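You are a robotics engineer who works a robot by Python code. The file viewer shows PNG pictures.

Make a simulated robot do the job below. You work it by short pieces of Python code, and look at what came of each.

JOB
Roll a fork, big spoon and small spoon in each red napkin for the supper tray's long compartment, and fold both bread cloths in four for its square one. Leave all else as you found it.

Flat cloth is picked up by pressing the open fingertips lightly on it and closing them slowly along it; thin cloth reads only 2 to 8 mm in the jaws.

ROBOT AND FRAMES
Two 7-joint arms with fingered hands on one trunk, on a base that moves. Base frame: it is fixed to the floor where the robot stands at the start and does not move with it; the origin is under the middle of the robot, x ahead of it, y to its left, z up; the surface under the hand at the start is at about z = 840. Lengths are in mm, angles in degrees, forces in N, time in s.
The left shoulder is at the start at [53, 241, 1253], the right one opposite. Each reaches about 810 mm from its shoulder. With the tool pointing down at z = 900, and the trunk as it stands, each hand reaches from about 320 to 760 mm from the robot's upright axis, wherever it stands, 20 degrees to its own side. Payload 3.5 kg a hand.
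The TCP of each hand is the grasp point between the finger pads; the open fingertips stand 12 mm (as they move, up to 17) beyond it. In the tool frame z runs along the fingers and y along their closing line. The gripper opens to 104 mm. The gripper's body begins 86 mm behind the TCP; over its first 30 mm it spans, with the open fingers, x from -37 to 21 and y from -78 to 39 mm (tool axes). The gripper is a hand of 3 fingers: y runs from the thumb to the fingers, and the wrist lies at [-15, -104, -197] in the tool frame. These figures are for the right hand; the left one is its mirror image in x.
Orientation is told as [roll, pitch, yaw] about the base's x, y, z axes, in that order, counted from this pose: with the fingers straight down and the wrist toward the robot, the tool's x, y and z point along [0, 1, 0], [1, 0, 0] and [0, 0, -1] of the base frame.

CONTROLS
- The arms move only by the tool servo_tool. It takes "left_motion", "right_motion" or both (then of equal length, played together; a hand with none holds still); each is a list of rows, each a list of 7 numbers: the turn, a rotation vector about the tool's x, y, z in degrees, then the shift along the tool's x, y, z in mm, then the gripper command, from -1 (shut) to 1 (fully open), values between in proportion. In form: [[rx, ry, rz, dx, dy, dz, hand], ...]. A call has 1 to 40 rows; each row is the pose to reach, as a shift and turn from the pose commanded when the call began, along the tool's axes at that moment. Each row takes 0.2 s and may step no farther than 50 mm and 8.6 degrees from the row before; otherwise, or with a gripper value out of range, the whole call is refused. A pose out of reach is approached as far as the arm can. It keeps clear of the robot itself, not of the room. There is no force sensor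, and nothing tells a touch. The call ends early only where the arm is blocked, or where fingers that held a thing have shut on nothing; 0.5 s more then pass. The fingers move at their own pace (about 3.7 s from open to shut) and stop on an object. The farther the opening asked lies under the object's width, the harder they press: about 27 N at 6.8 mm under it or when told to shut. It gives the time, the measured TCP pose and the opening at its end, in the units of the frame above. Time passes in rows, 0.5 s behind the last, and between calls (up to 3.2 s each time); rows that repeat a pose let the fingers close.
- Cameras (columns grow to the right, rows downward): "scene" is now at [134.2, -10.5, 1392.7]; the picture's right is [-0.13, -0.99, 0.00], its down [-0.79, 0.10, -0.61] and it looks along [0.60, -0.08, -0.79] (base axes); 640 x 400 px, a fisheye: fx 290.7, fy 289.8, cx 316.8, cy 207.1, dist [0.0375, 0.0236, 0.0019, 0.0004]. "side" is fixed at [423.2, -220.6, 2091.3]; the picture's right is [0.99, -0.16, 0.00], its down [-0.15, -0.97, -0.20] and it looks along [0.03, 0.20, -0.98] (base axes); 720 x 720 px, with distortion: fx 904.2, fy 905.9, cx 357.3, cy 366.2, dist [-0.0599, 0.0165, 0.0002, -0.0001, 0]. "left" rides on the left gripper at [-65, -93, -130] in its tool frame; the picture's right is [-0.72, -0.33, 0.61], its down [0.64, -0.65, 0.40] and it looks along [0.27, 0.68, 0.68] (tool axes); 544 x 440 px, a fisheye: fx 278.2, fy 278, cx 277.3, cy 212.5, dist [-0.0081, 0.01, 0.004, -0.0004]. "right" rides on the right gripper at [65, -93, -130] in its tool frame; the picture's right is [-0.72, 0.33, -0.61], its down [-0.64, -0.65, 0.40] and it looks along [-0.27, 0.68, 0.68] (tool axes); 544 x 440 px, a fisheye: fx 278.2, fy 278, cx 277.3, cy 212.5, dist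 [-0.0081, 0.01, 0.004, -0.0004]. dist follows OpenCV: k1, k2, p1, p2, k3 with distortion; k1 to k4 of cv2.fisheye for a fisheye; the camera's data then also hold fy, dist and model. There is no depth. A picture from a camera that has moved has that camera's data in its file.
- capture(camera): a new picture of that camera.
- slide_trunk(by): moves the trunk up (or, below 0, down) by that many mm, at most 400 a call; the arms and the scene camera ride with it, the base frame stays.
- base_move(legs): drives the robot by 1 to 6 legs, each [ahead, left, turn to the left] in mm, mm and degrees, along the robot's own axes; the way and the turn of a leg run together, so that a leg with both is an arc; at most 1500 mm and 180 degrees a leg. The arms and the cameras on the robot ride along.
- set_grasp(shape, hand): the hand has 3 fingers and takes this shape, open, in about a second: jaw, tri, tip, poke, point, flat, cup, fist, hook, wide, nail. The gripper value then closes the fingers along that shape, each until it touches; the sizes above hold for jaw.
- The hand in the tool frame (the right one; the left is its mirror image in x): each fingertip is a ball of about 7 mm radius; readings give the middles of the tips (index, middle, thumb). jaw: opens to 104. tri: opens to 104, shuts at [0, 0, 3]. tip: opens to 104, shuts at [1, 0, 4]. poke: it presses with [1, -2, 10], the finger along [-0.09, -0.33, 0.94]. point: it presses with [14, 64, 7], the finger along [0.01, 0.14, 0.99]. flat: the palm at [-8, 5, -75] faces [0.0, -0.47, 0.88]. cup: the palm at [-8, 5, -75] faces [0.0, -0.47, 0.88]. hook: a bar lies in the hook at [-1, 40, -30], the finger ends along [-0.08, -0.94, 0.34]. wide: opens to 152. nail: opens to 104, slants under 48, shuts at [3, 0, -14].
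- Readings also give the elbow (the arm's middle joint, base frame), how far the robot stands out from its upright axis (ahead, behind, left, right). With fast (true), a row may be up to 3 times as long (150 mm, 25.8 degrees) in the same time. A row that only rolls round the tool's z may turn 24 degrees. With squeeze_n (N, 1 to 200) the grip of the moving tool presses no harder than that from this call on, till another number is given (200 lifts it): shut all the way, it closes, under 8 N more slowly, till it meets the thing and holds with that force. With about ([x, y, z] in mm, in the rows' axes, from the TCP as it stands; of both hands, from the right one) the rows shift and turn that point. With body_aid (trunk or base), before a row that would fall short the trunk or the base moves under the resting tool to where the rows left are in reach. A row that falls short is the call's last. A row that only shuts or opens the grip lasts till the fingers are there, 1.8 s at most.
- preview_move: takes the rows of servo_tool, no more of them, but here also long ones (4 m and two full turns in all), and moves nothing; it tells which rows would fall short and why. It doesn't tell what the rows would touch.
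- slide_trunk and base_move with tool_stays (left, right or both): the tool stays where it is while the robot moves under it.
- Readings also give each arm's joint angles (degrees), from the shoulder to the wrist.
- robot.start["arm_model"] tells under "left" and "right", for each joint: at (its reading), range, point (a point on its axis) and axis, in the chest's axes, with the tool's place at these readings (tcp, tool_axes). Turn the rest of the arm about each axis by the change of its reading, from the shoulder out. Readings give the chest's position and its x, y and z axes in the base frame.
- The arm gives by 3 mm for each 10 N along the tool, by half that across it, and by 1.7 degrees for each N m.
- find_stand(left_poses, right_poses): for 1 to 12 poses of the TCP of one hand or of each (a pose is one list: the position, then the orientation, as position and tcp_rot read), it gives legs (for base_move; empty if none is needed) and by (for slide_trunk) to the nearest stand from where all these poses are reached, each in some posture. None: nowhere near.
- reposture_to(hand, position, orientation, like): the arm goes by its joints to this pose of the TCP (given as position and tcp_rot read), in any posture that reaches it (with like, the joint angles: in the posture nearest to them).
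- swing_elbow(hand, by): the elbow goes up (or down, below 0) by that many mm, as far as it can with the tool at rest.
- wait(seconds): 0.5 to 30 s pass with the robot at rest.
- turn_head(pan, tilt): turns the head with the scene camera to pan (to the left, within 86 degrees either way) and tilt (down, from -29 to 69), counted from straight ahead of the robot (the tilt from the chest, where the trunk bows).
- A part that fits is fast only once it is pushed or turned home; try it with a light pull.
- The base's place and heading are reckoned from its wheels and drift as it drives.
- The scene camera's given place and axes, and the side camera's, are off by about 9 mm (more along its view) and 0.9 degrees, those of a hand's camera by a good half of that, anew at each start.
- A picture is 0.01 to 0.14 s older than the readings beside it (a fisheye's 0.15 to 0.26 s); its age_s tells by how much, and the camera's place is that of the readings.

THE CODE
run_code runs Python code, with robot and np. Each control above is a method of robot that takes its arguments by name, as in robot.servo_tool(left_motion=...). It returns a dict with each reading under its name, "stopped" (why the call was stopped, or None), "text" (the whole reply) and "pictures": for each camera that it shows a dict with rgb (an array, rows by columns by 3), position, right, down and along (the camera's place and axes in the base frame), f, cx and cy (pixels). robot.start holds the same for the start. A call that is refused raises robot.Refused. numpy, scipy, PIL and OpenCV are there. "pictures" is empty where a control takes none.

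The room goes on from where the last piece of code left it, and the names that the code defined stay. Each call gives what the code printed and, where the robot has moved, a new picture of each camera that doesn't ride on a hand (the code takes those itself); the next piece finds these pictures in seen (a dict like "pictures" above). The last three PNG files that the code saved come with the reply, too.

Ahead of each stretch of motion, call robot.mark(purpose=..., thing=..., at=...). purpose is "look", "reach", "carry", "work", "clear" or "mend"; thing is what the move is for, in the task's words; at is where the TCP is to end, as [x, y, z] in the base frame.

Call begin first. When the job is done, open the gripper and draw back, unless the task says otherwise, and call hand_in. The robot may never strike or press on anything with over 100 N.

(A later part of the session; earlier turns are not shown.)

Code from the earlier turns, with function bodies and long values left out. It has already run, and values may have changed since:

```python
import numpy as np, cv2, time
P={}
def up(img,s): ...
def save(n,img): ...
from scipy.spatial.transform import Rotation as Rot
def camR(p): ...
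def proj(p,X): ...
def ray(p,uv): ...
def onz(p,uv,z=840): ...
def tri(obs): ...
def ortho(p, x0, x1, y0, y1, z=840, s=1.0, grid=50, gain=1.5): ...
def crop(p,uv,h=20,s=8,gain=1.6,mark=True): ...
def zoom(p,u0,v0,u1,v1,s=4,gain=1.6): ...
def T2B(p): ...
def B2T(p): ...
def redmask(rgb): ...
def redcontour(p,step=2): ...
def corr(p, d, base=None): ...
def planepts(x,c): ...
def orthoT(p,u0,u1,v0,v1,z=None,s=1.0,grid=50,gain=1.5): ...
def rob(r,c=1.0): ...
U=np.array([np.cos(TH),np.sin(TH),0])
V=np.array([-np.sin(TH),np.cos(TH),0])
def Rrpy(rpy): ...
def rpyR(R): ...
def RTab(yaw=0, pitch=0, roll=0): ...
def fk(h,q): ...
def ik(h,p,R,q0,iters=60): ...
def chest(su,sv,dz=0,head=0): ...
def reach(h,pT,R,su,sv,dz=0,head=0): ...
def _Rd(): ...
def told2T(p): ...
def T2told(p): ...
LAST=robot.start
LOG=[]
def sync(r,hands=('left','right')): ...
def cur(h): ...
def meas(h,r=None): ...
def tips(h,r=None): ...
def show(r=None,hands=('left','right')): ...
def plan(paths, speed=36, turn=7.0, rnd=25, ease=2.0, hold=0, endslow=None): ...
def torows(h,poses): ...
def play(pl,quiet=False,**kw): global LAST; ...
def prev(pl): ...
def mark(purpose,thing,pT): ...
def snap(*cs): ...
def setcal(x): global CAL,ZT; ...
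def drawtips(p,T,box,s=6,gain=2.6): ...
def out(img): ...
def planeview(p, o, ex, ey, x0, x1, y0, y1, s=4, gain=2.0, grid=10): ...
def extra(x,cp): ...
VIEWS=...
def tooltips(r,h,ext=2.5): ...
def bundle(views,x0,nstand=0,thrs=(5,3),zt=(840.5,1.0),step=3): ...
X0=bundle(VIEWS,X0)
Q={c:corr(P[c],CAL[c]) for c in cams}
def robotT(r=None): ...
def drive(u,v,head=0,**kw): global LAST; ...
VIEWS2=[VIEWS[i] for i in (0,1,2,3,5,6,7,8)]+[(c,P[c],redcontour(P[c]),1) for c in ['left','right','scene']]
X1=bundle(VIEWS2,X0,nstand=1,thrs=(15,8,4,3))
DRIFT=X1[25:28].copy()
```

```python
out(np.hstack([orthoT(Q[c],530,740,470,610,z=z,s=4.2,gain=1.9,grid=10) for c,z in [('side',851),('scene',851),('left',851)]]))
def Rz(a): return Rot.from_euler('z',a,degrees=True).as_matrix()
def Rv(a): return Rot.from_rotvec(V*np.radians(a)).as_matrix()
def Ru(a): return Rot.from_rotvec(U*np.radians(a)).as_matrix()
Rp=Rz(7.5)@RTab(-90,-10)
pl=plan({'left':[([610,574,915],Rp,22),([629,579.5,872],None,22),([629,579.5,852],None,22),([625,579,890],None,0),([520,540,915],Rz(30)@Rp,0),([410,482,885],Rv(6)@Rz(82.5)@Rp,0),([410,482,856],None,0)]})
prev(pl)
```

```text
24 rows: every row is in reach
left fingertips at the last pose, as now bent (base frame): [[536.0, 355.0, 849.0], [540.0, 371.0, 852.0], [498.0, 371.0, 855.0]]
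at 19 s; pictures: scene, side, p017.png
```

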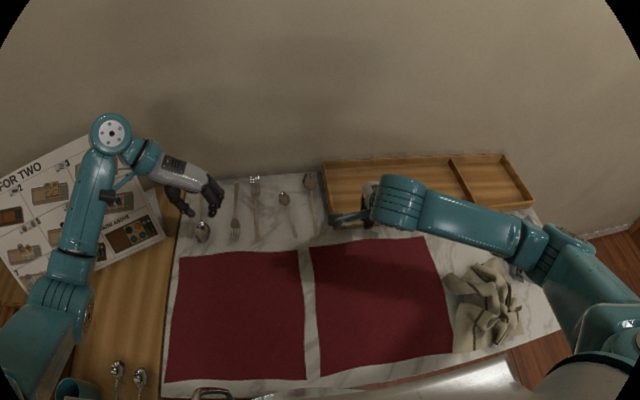

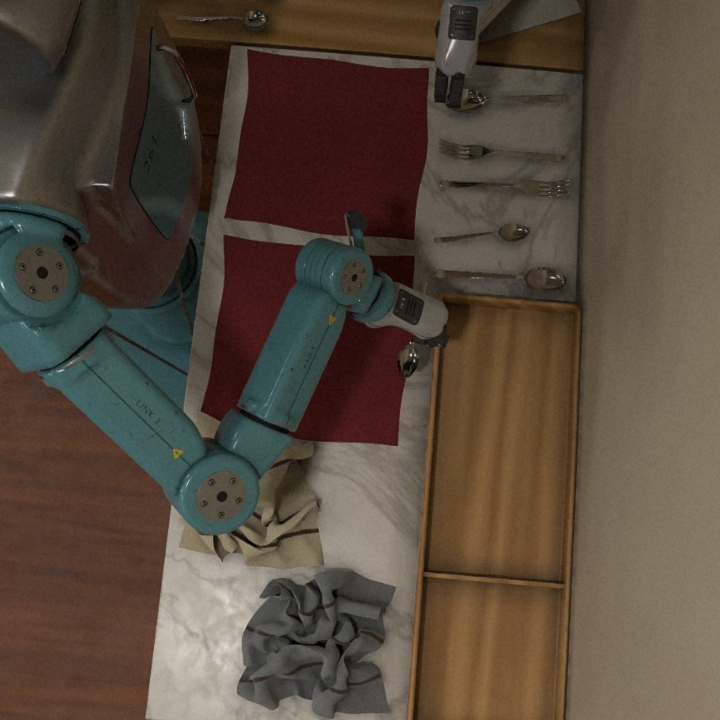

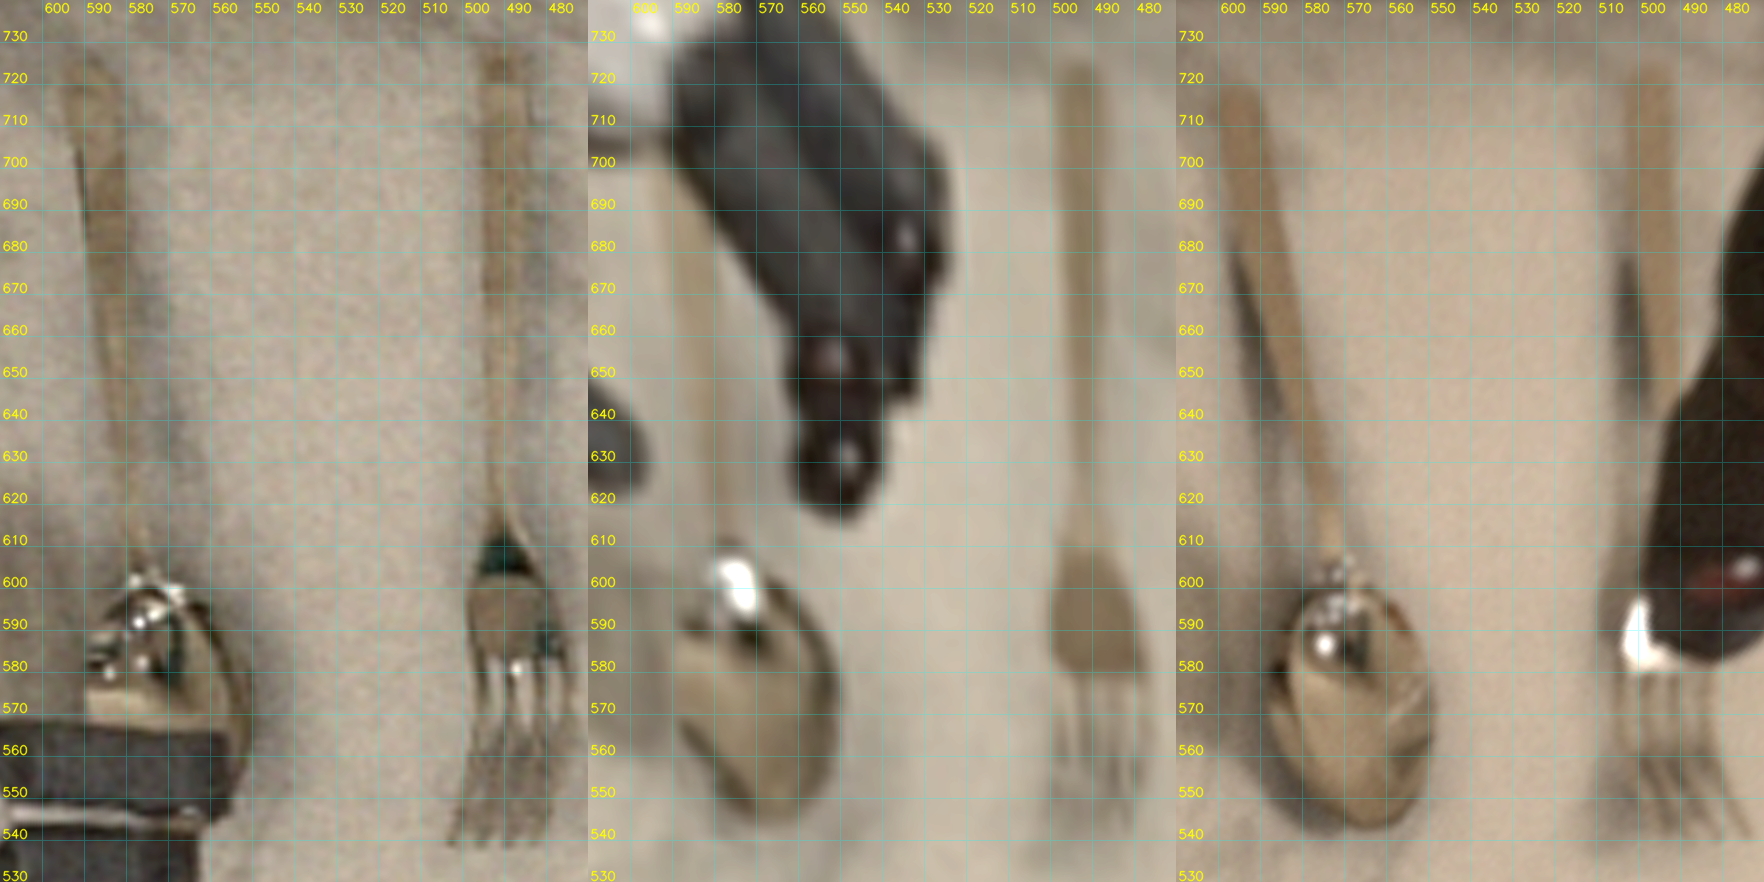

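```python
Rp=Rz(9.5)@RTab(-90,-10)
mark('reach','big spoon',[628,576,853.5])
pl=plan({'left':[([605,570,915],Rp,22),([628,576,875],None,22),([628,576,853.5],None,22)]},speed=[30,22,8],ease=2)
r=play(pl); print(tips('left').round(1))
snap('left','scene'); i1=zoom(Q['left'],170,170,400,370,4,2.2)
pl=plan({'left':[(None,None,0)]},ease=0.5,hold=3)
r=play(pl,squeeze_n=8); print(tips('left').round(1))
snap('left'); out(np.hstack([i1,zoom(Q['left'],170,170,400,370,4,2.2)]))
```

```text
left T [628.6 576.8 853.7] err [0.6 0.8 0.2] rot err 0.3 w 22.9 tips [[-6.1, 18.6, 3.9], [11.0, 17.6, 3.8], [0.2, -18.9, 3.4]] q [46, 20, -23, 60, 63, -76, -80] elbow [ 313.  699. 1053.]
t 21.0
[[626.3 557.6 848.8]
 [642.7 561.3 851.8]
 [626.3 595.6 850.4]]
left T [628.2 576.9 853.2] err [ 0.2  0.9 -0.3] rot err 0.3 w 0.0 tips [[-6.1, 6.2, 3.7], [11.2, 5.0, 3.5], [-0.2, -3.7, 1.6]] q [46, 20, -23, 60, 63, -76, -80] elbow [ 313.  699. 1053.]
t 24.5
[[623.9 569.9 848.5]
 [640.5 573.8 851.7]
 [627.7 580.5 851.6]]
at 25 s; pictures: scene, side, p018.png
```

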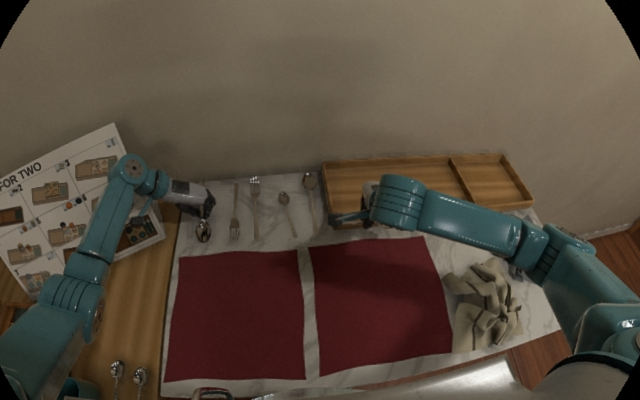

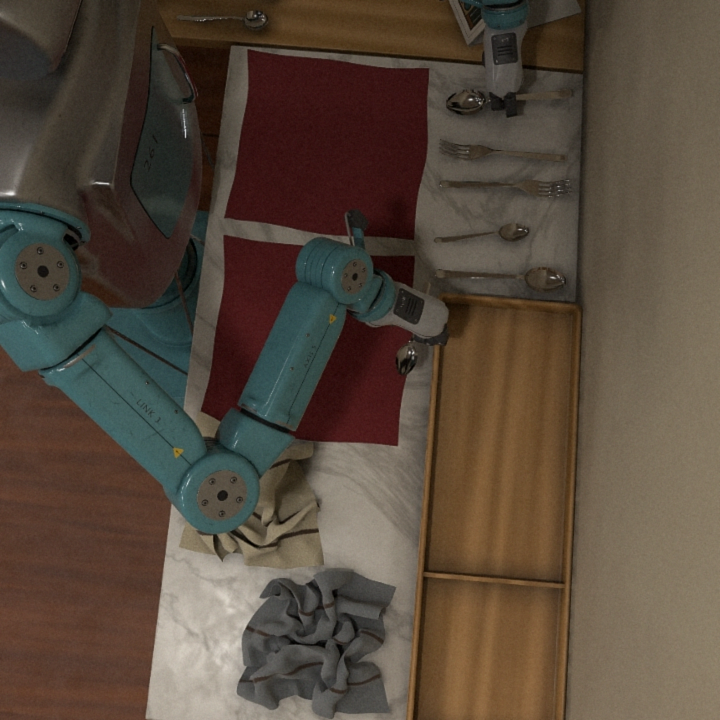

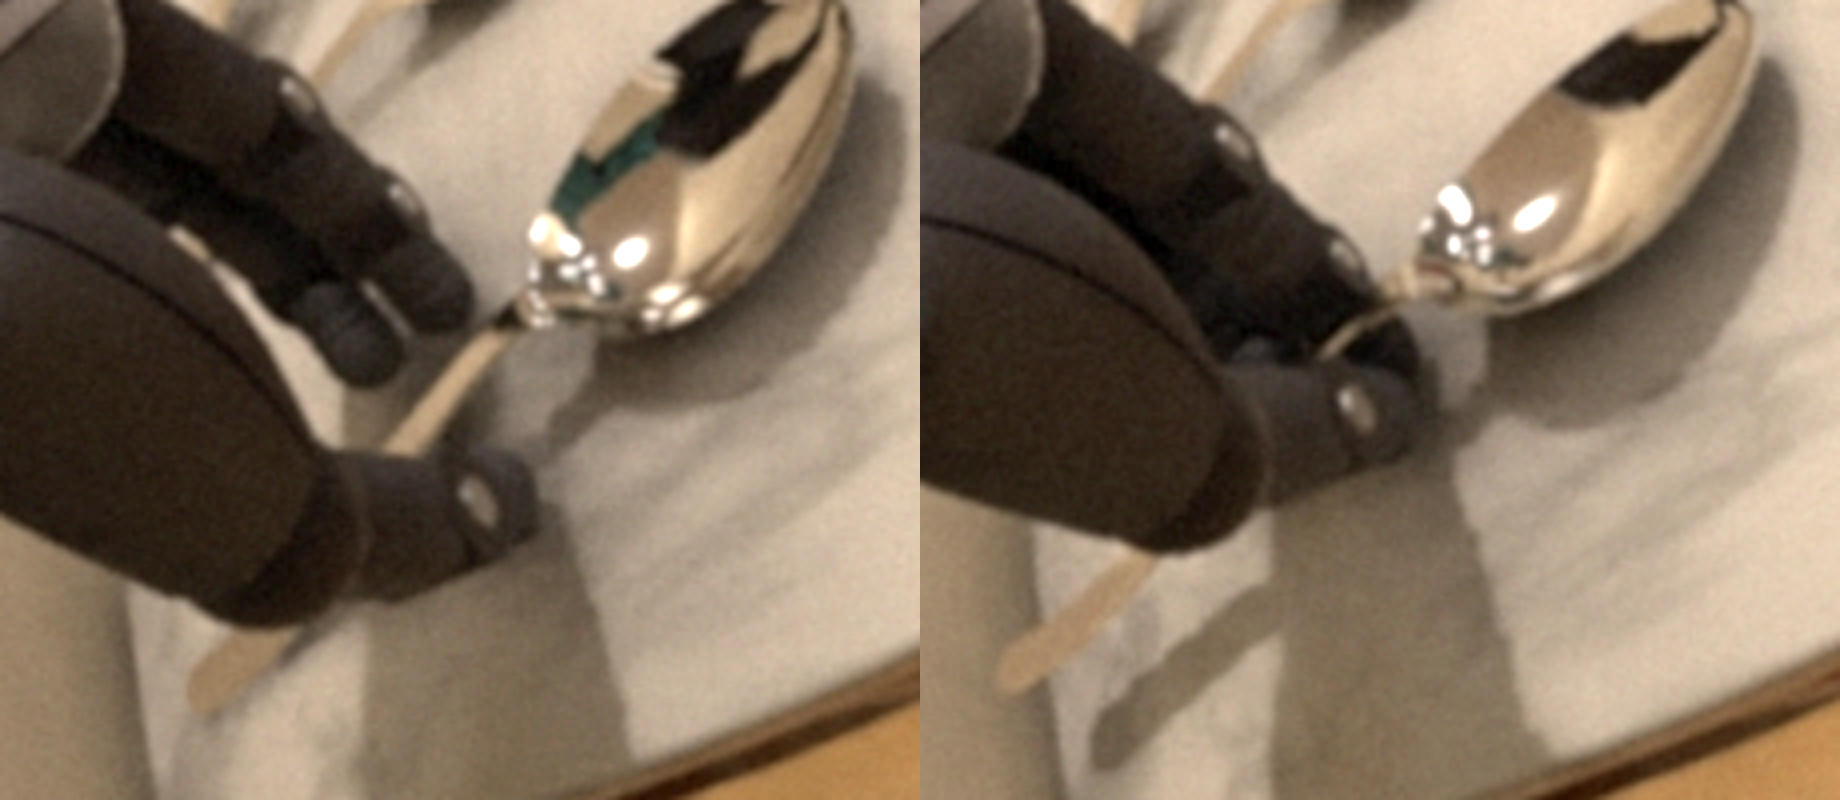

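```python
mark('carry','big spoon',[618,574,878])
pl=plan({'left':[([626,576,866],None,0),([618,574,878],None,0)]},speed=[6,8],ease=1.5)
r=play(pl)
snap('left','scene','right','side'); out(np.hstack([zoom(Q['left'],170,150,400,350,4,2.2),zoom(Q['scene'],160,165,260,265,8,2.2)]))
```

```text
left T [618.1 574.9 877.2] err [ 0.1  0.9 -0.8] rot err 0.3 w 0.0 tips [[-6.1, 6.2, 3.7], [10.7, 6.1, 3.6], [-0.2, -3.7, 1.6]] q [44, 22, -22, 68, 63, -79, -74] elbow [ 306.  709. 1050.]
t 26.2
at 26 s; pictures: scene, side, p019.png
```

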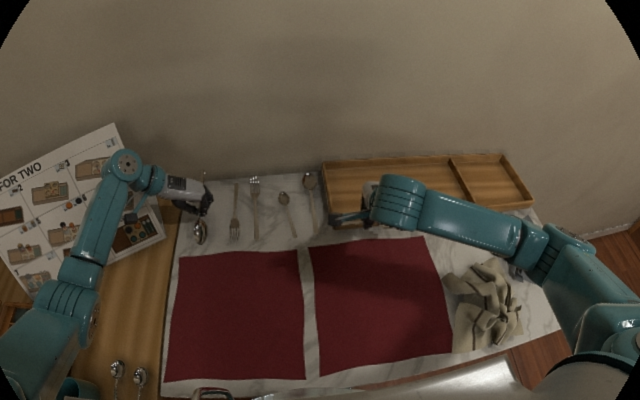

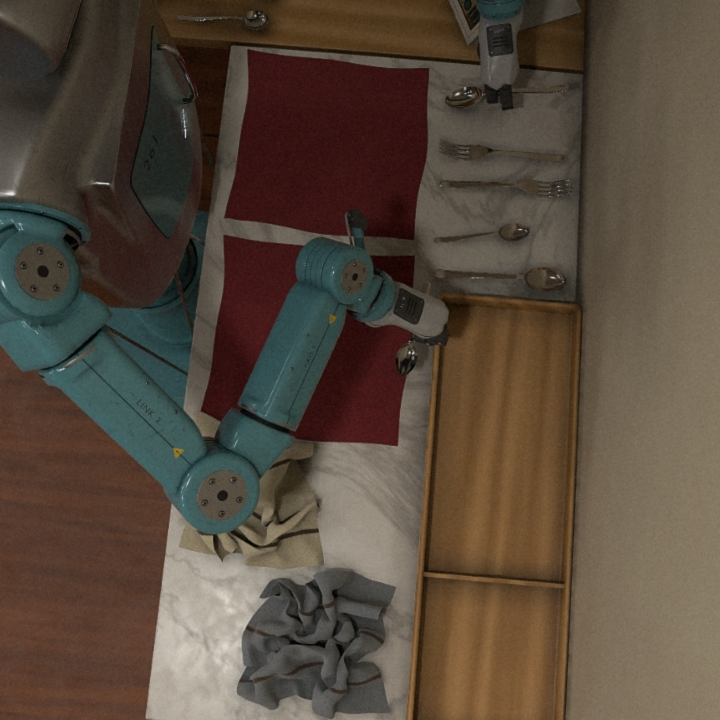

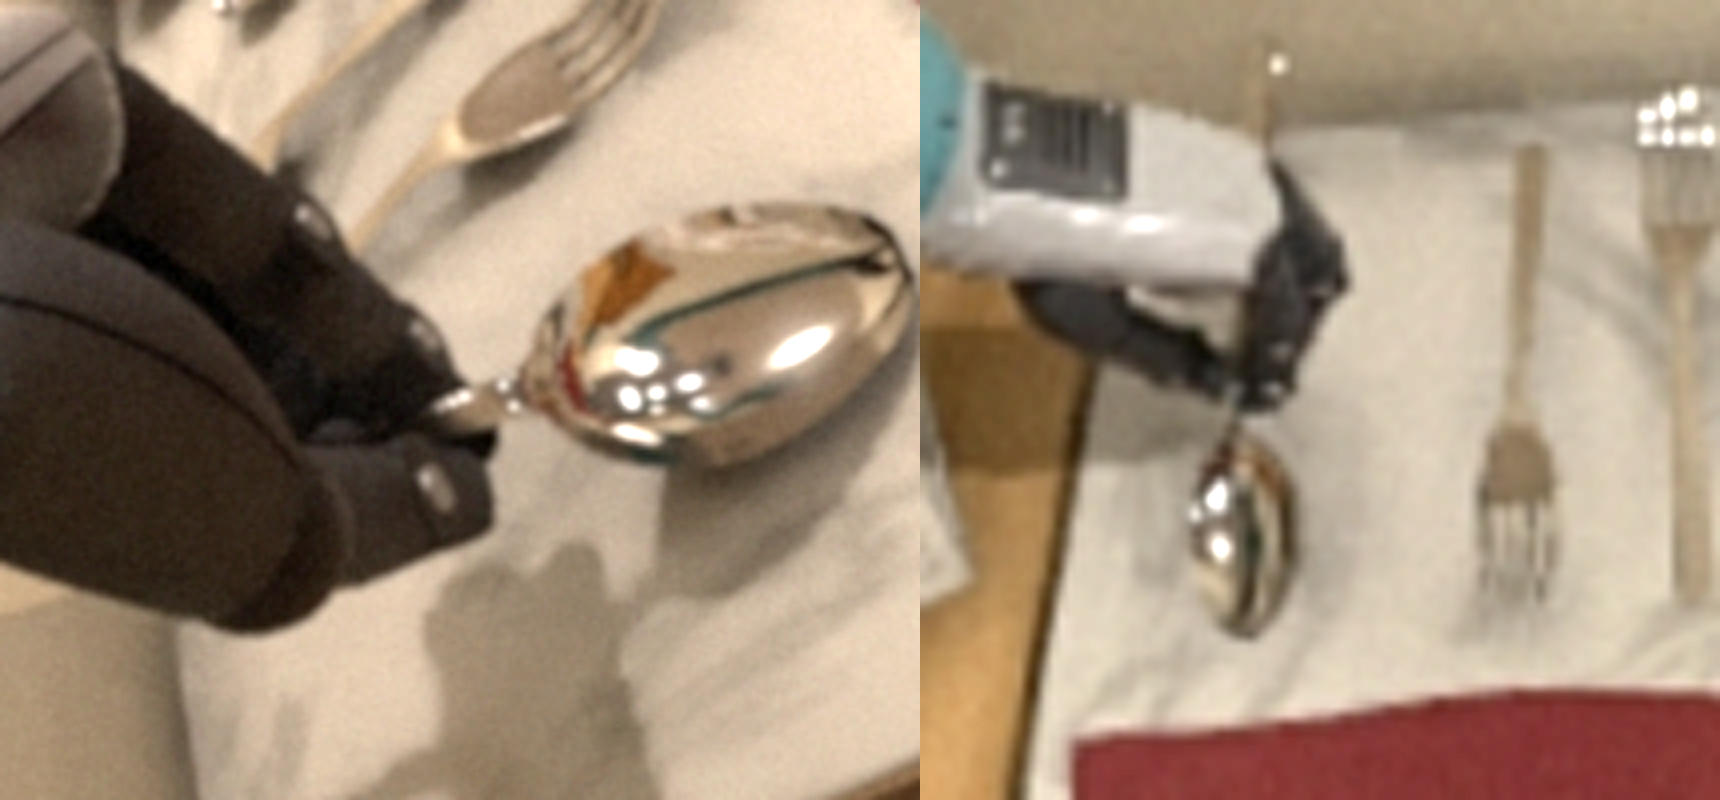

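```python
Rp=Rz(9.5)@RTab(-90,-7)
mark('mend','big spoon',[622,575,858.5])
pl=plan({'left':[([623,575,858.5],Rp,0),([622,574.5,858.5],None,17)]},speed=[7,3],turn=2,ease=1.2,hold=1)
r=play(pl); print(tips('left').round(1))
snap('left','scene','right','side'); out(np.hstack([zoom(Q['left'],170,150,400,350,4,2.2),zoom(Q['scene'],160,165,260,265,8,2.2)]))
out(np.hstack([orthoT(Q[c],530,740,530,630,z=z,s=4.2,gain=1.9,grid=10) for c,z in [('side',854),('scene',854),('left',854)]]))
```

```text
left T [622.9 575.6 858.3] err [ 0.9  1.1 -0.2] rot err 0.2 w 18.3 tips [[-6.0, 14.4, 3.3], [11.1, 16.7, 4.4], [-0.4, -15.8, 2.6]] q [47, 20, -23, 59, 64, -79, -78] elbow [ 318.  699. 1057.]
t 28.5
[[619.8 560.4 854.3]
 [637.1 561.  855.3]
 [620.2 591.1 855.6]]
at 29 s; pictures: scene, side, p020.png, p021.png
```

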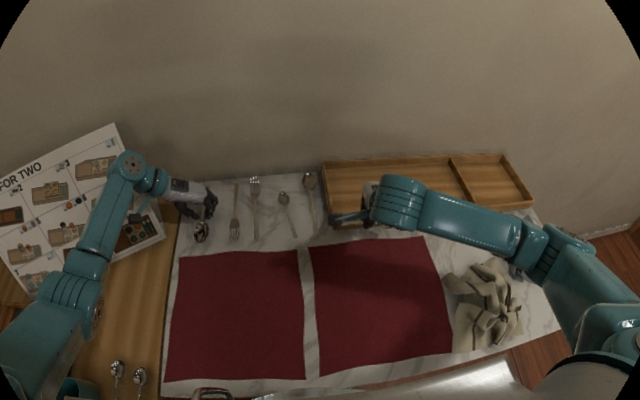

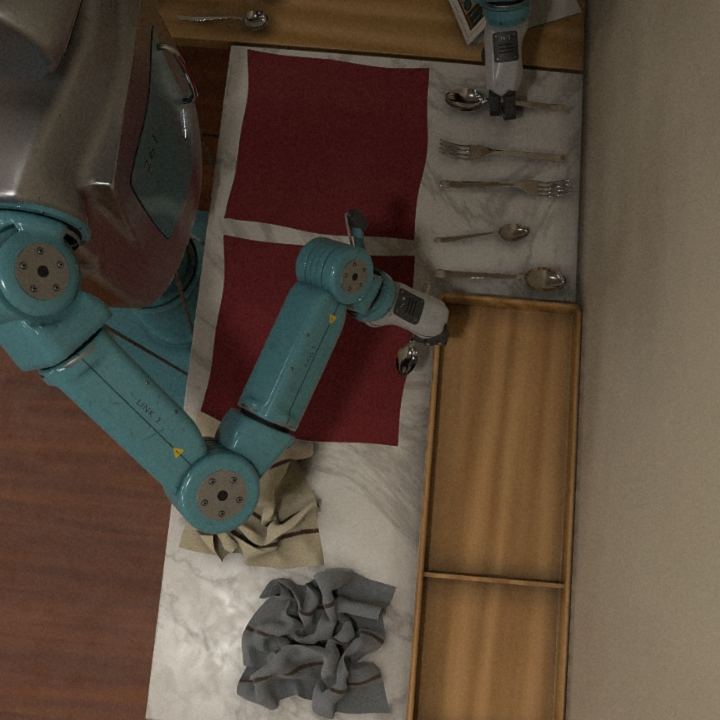

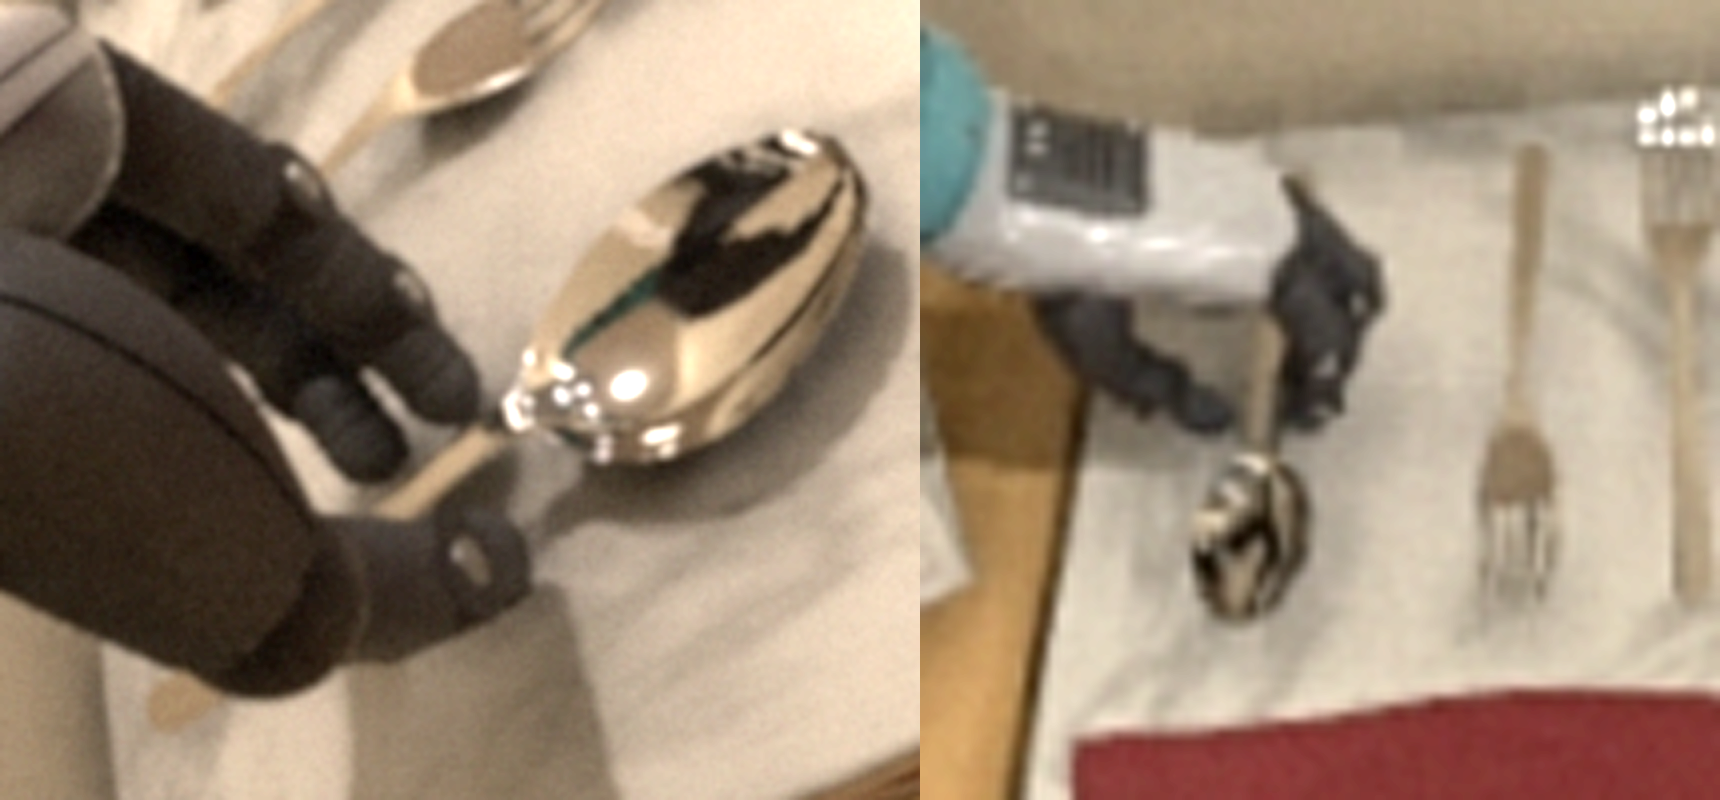

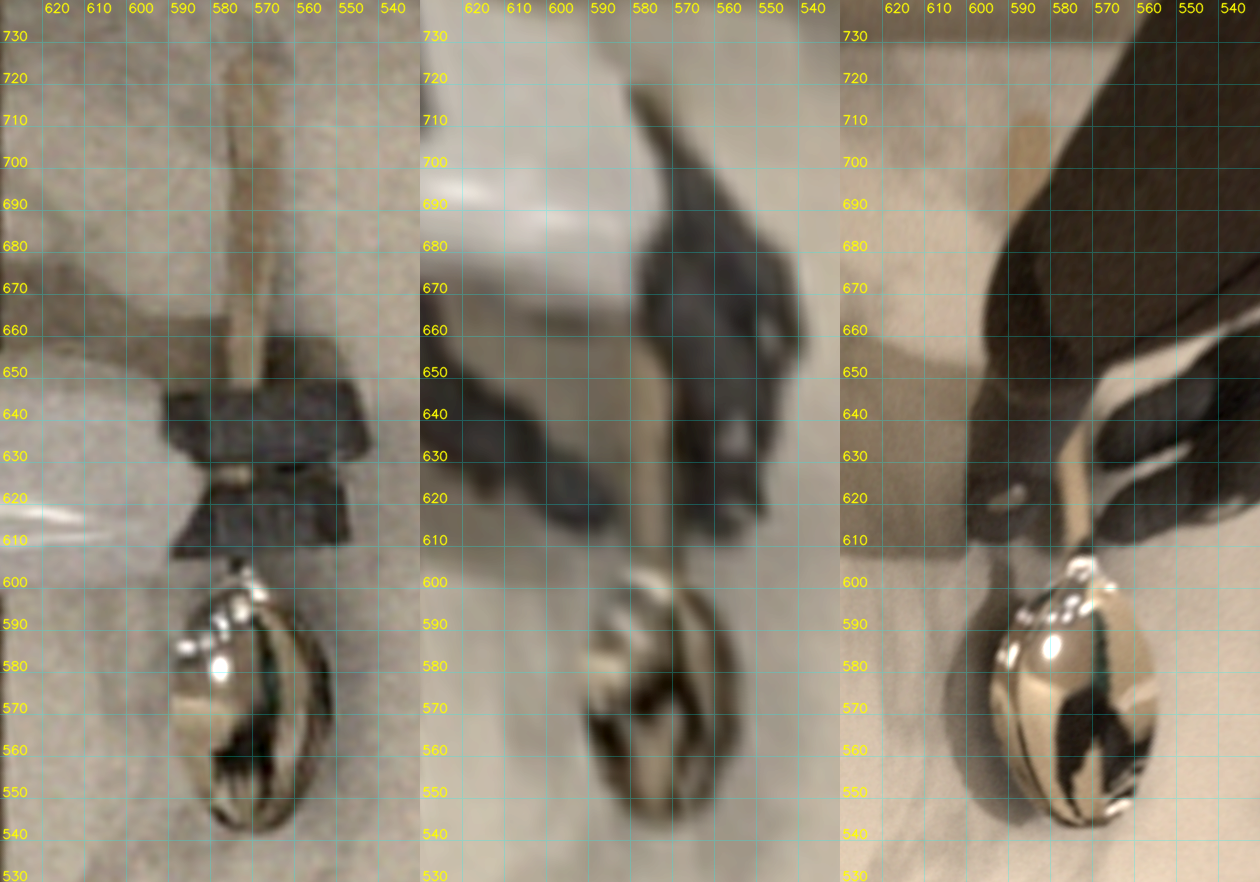

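```python
Rp=Rz(3)@RTab(-90,-7)
mark('mend','big spoon',[621,573,857.3])
pl=plan({'left':[([621,573,857.3],Rp,17),(None,None,0)]},speed=3,turn=4,ease=0.8,hold=3)
r=play(pl,squeeze_n=8); print(tips('left').round(1))
snap('left'); i1=zoom(Q['left'],170,150,400,350,4,2.2)
if r['left_width']>2.5:
    mark('carry','big spoon',[612,572,885])
    r=play(plan({'left':[([620,573,870],None,0),([612,572,885],None,0)]},speed=[7,10],ease=1.5))
snap('left'); out(np.hstack([i1,zoom(Q['left'],170,150,400,350,4,2.2)]))
```

```text
left T [621.9 573.9 856.9] err [ 0.9  0.9 -0.4] rot err 0.2 w 6.2 tips [[-6.4, 7.0, 1.7], [10.9, 8.2, 2.5], [0.0, -2.7, 1.8]] q [50, 19, -24, 54, 66, -81, -86] elbow [ 328.  693. 1066.]
t 31.4
[[616.1 566.5 854.5]
 [633.4 566.3 855.8]
 [622.  576.6 855.1]]
left T [612.2 573.  884.6] err [ 0.2  1.  -0.4] rot err 0.2 w 0.0 tips [[-6.2, 6.6, 4.2], [11.2, 4.7, 3.5], [-0.4, -4.2, 3.6]] q [48, 21, -23, 63, 66, -85, -80] elbow [ 319.  704. 1062.]
t 33.2
at 33 s; pictures: scene, side, p022.png
```

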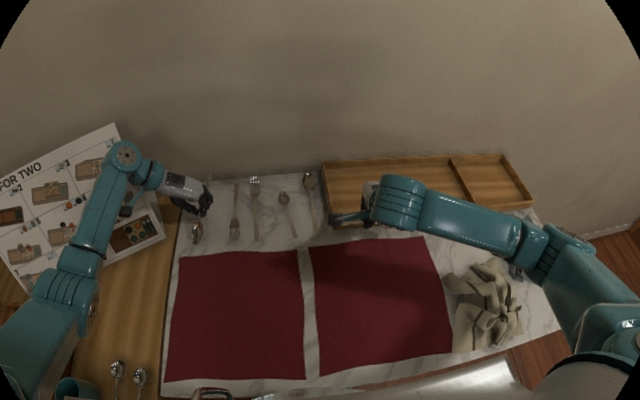

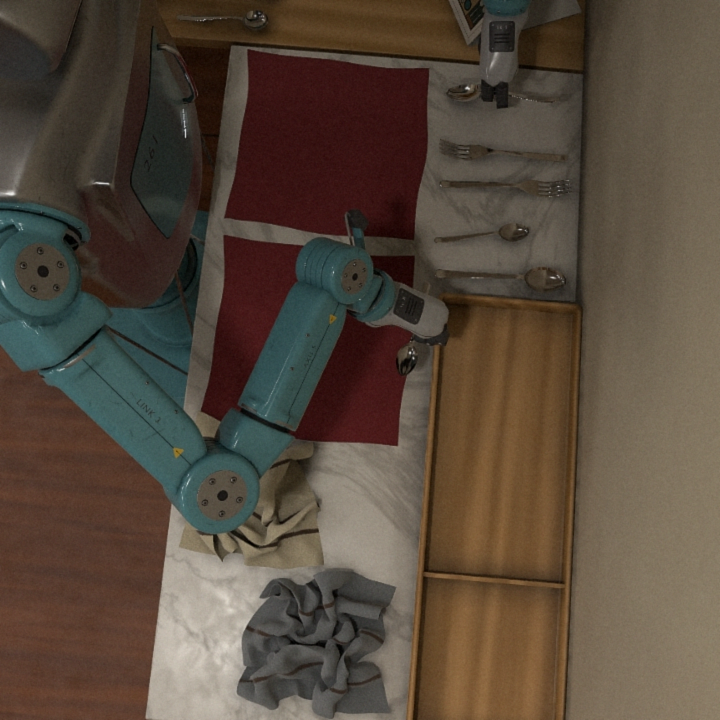

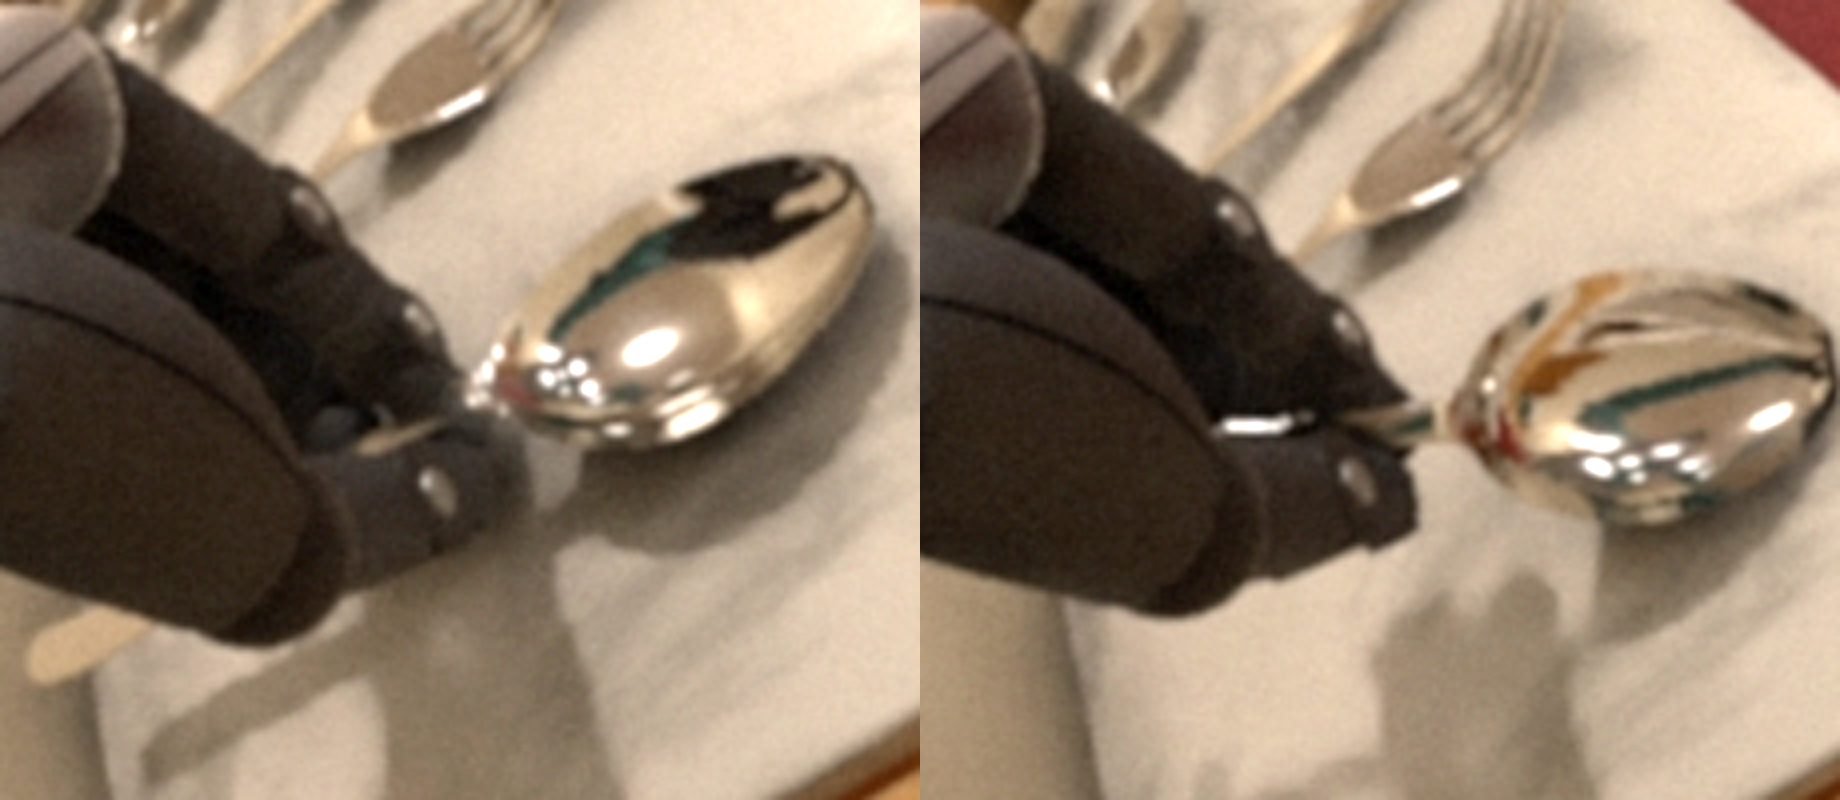

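```python
snap('left','right','scene','side')
out(np.hstack([drawtips(Q['right'],tips('right'),(140,160,360,350),4,2.6),drawtips(Q['left'],tips('left'),(190,160,410,350),4,2.4)]))
pr=meas('right')[0]; pL=meas('left')[0]
out(np.hstack([planeview(Q['left'],pr,[1,0,0],[0,0,1],-70,70,-50,80,s=6,gain=2.4),planeview(Q['scene'],pL,[0,-1,0],[0,0,1],-70,70,-50,80,s=6,gain=2.4)]))
uv=proj(Q['right'],T2B(pL)); print(uv)
out(zoom(Q['right'],0,0,200,150,6,2.4))
```

```text
[-36.17203243 -11.71411672]
at 33 s; pictures: p023.png, p024.png, p025.png
```

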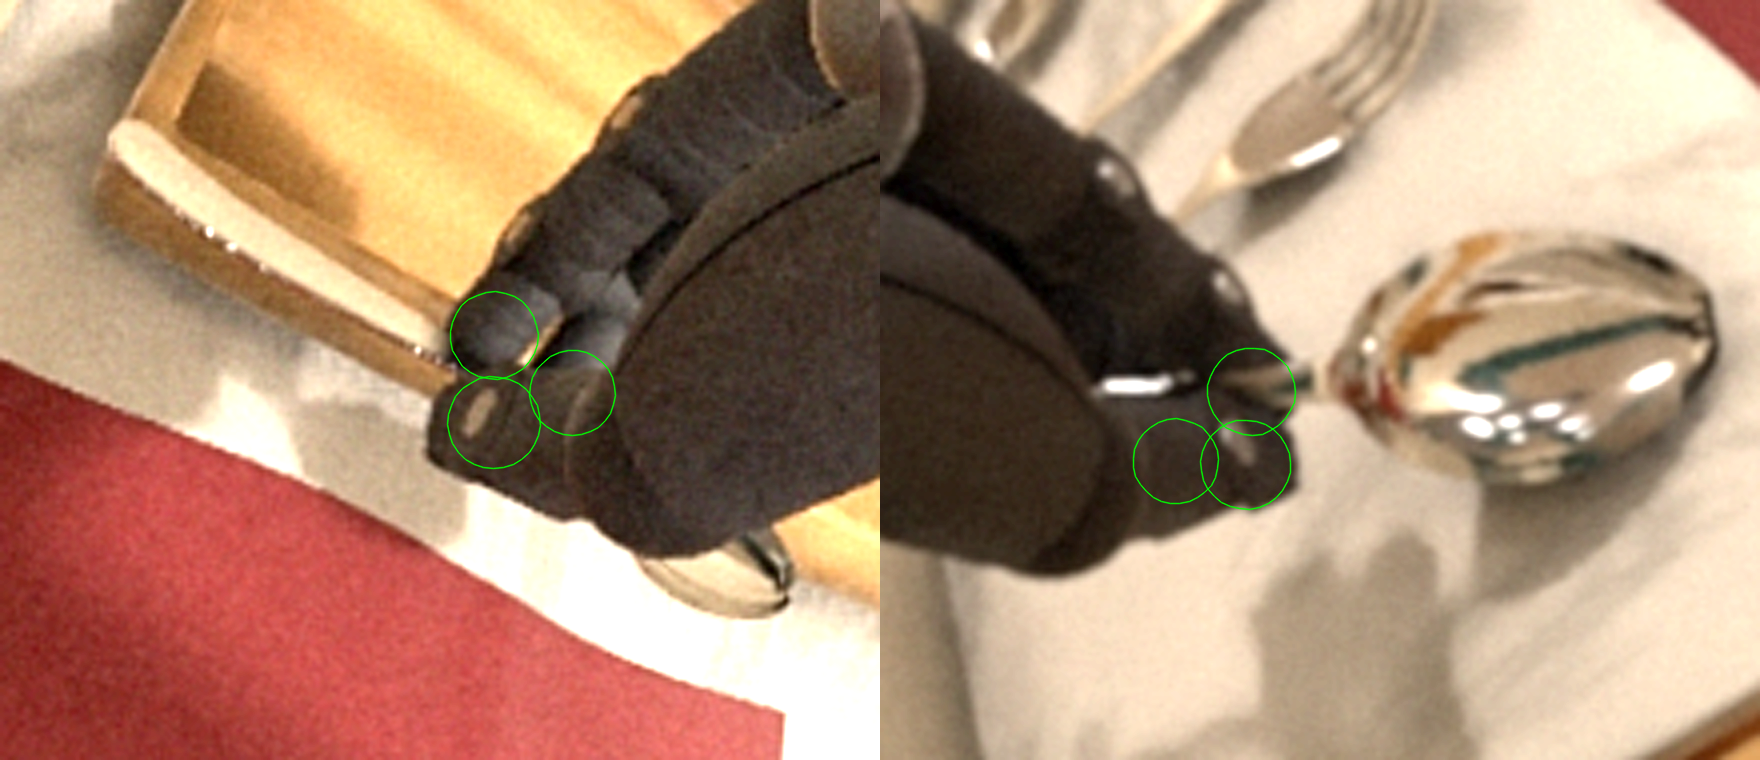

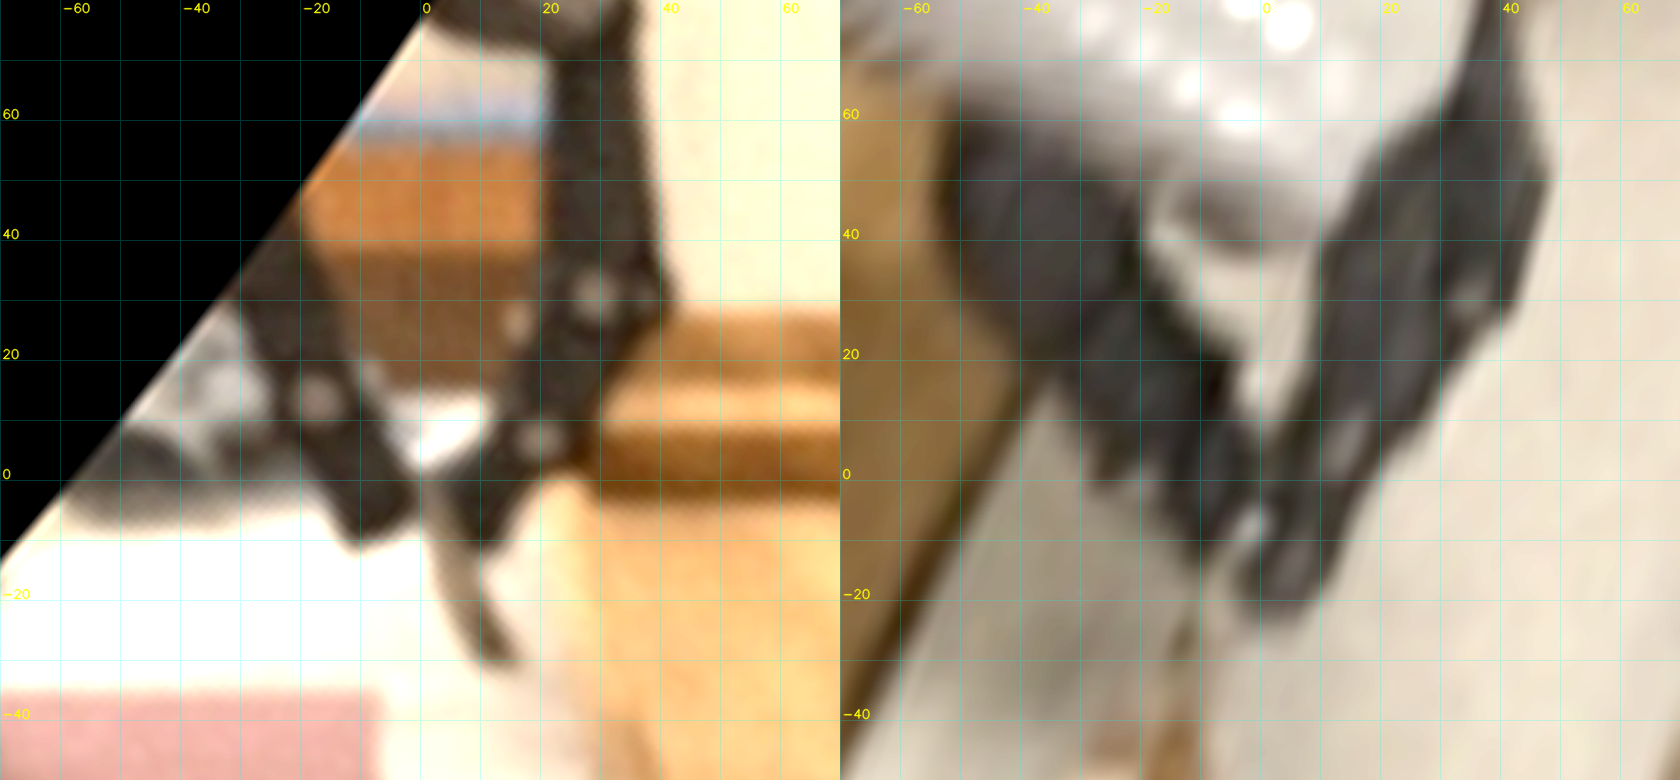

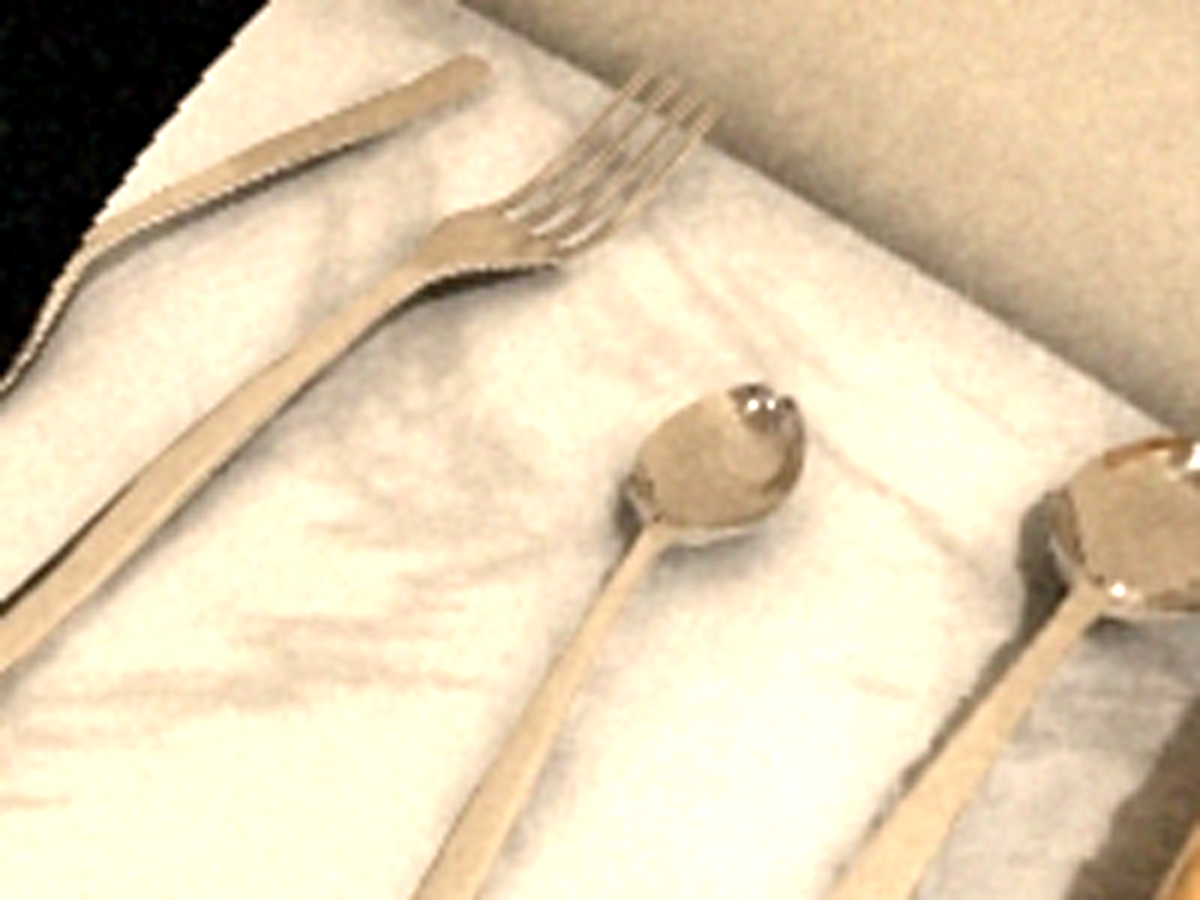

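```python
mark('mend','big spoon',[618,575,858.5])
pl=plan({'left':[([619,575,859],None,0),([617,575,858.5],None,18)]},speed=[9,3],turn=2,ease=1.2,hold=1)
r=play(pl); print(tips('left').round(1))
```

```text
left T [617.9 576.2 858.4] err [ 0.9  1.2 -0.1] rot err 0.2 w 19.8 tips [[-6.1, 15.6, 3.8], [10.8, 15.1, 2.6], [0.8, -16.9, 3.5]] q [49, 20, -23, 56, 66, -82, -85] elbow [ 324.  696. 1063.]
t 35.8
[[613.1 560.3 853.9]
 [629.7 561.7 857.2]
 [618.2 593.2 855. ]]
at 36 s; pictures: scene, side
```

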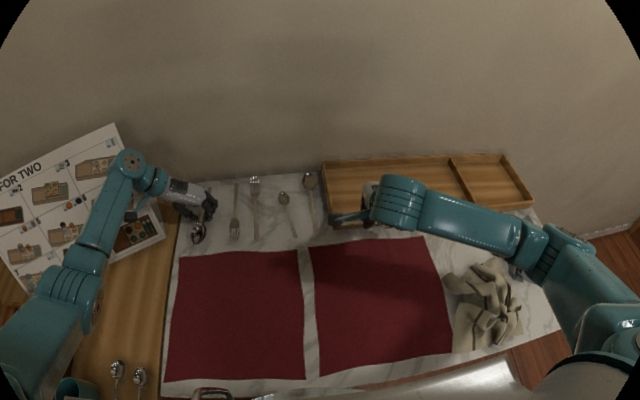

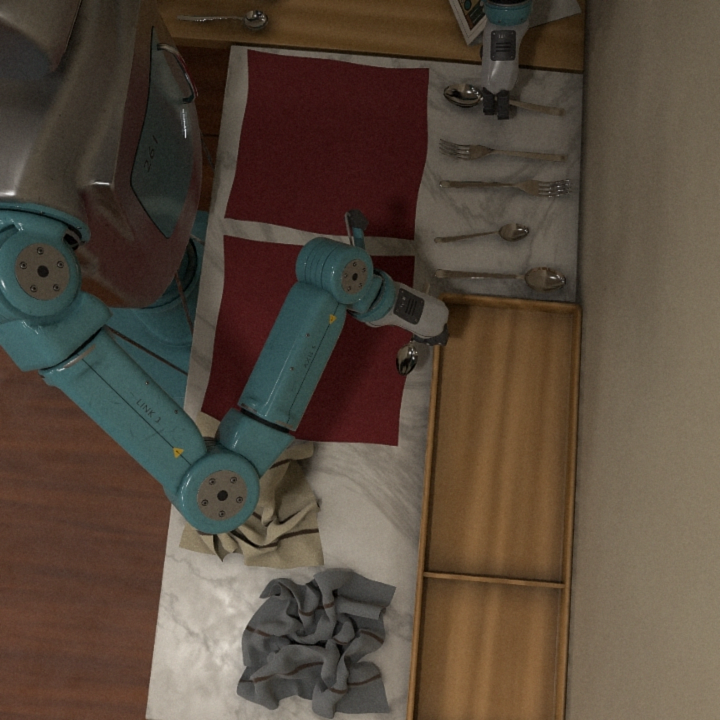

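```python
snap('left','scene','right','side'); out(np.hstack([zoom(Q['left'],170,150,400,350,4,2.2),zoom(Q['scene'],160,165,260,265,8,2.2)]))
out(np.hstack([orthoT(Q[c],520,740,530,630,z=z,s=5,gain=1.9,grid=10) for c,z in [('side',853),('scene',853),('left',853)]]))
print(B2T(Q['left']['position']))
```

```text
[527.78791812 665.06238504 977.60819128]
at 36 s; pictures: p026.png, p027.png
```

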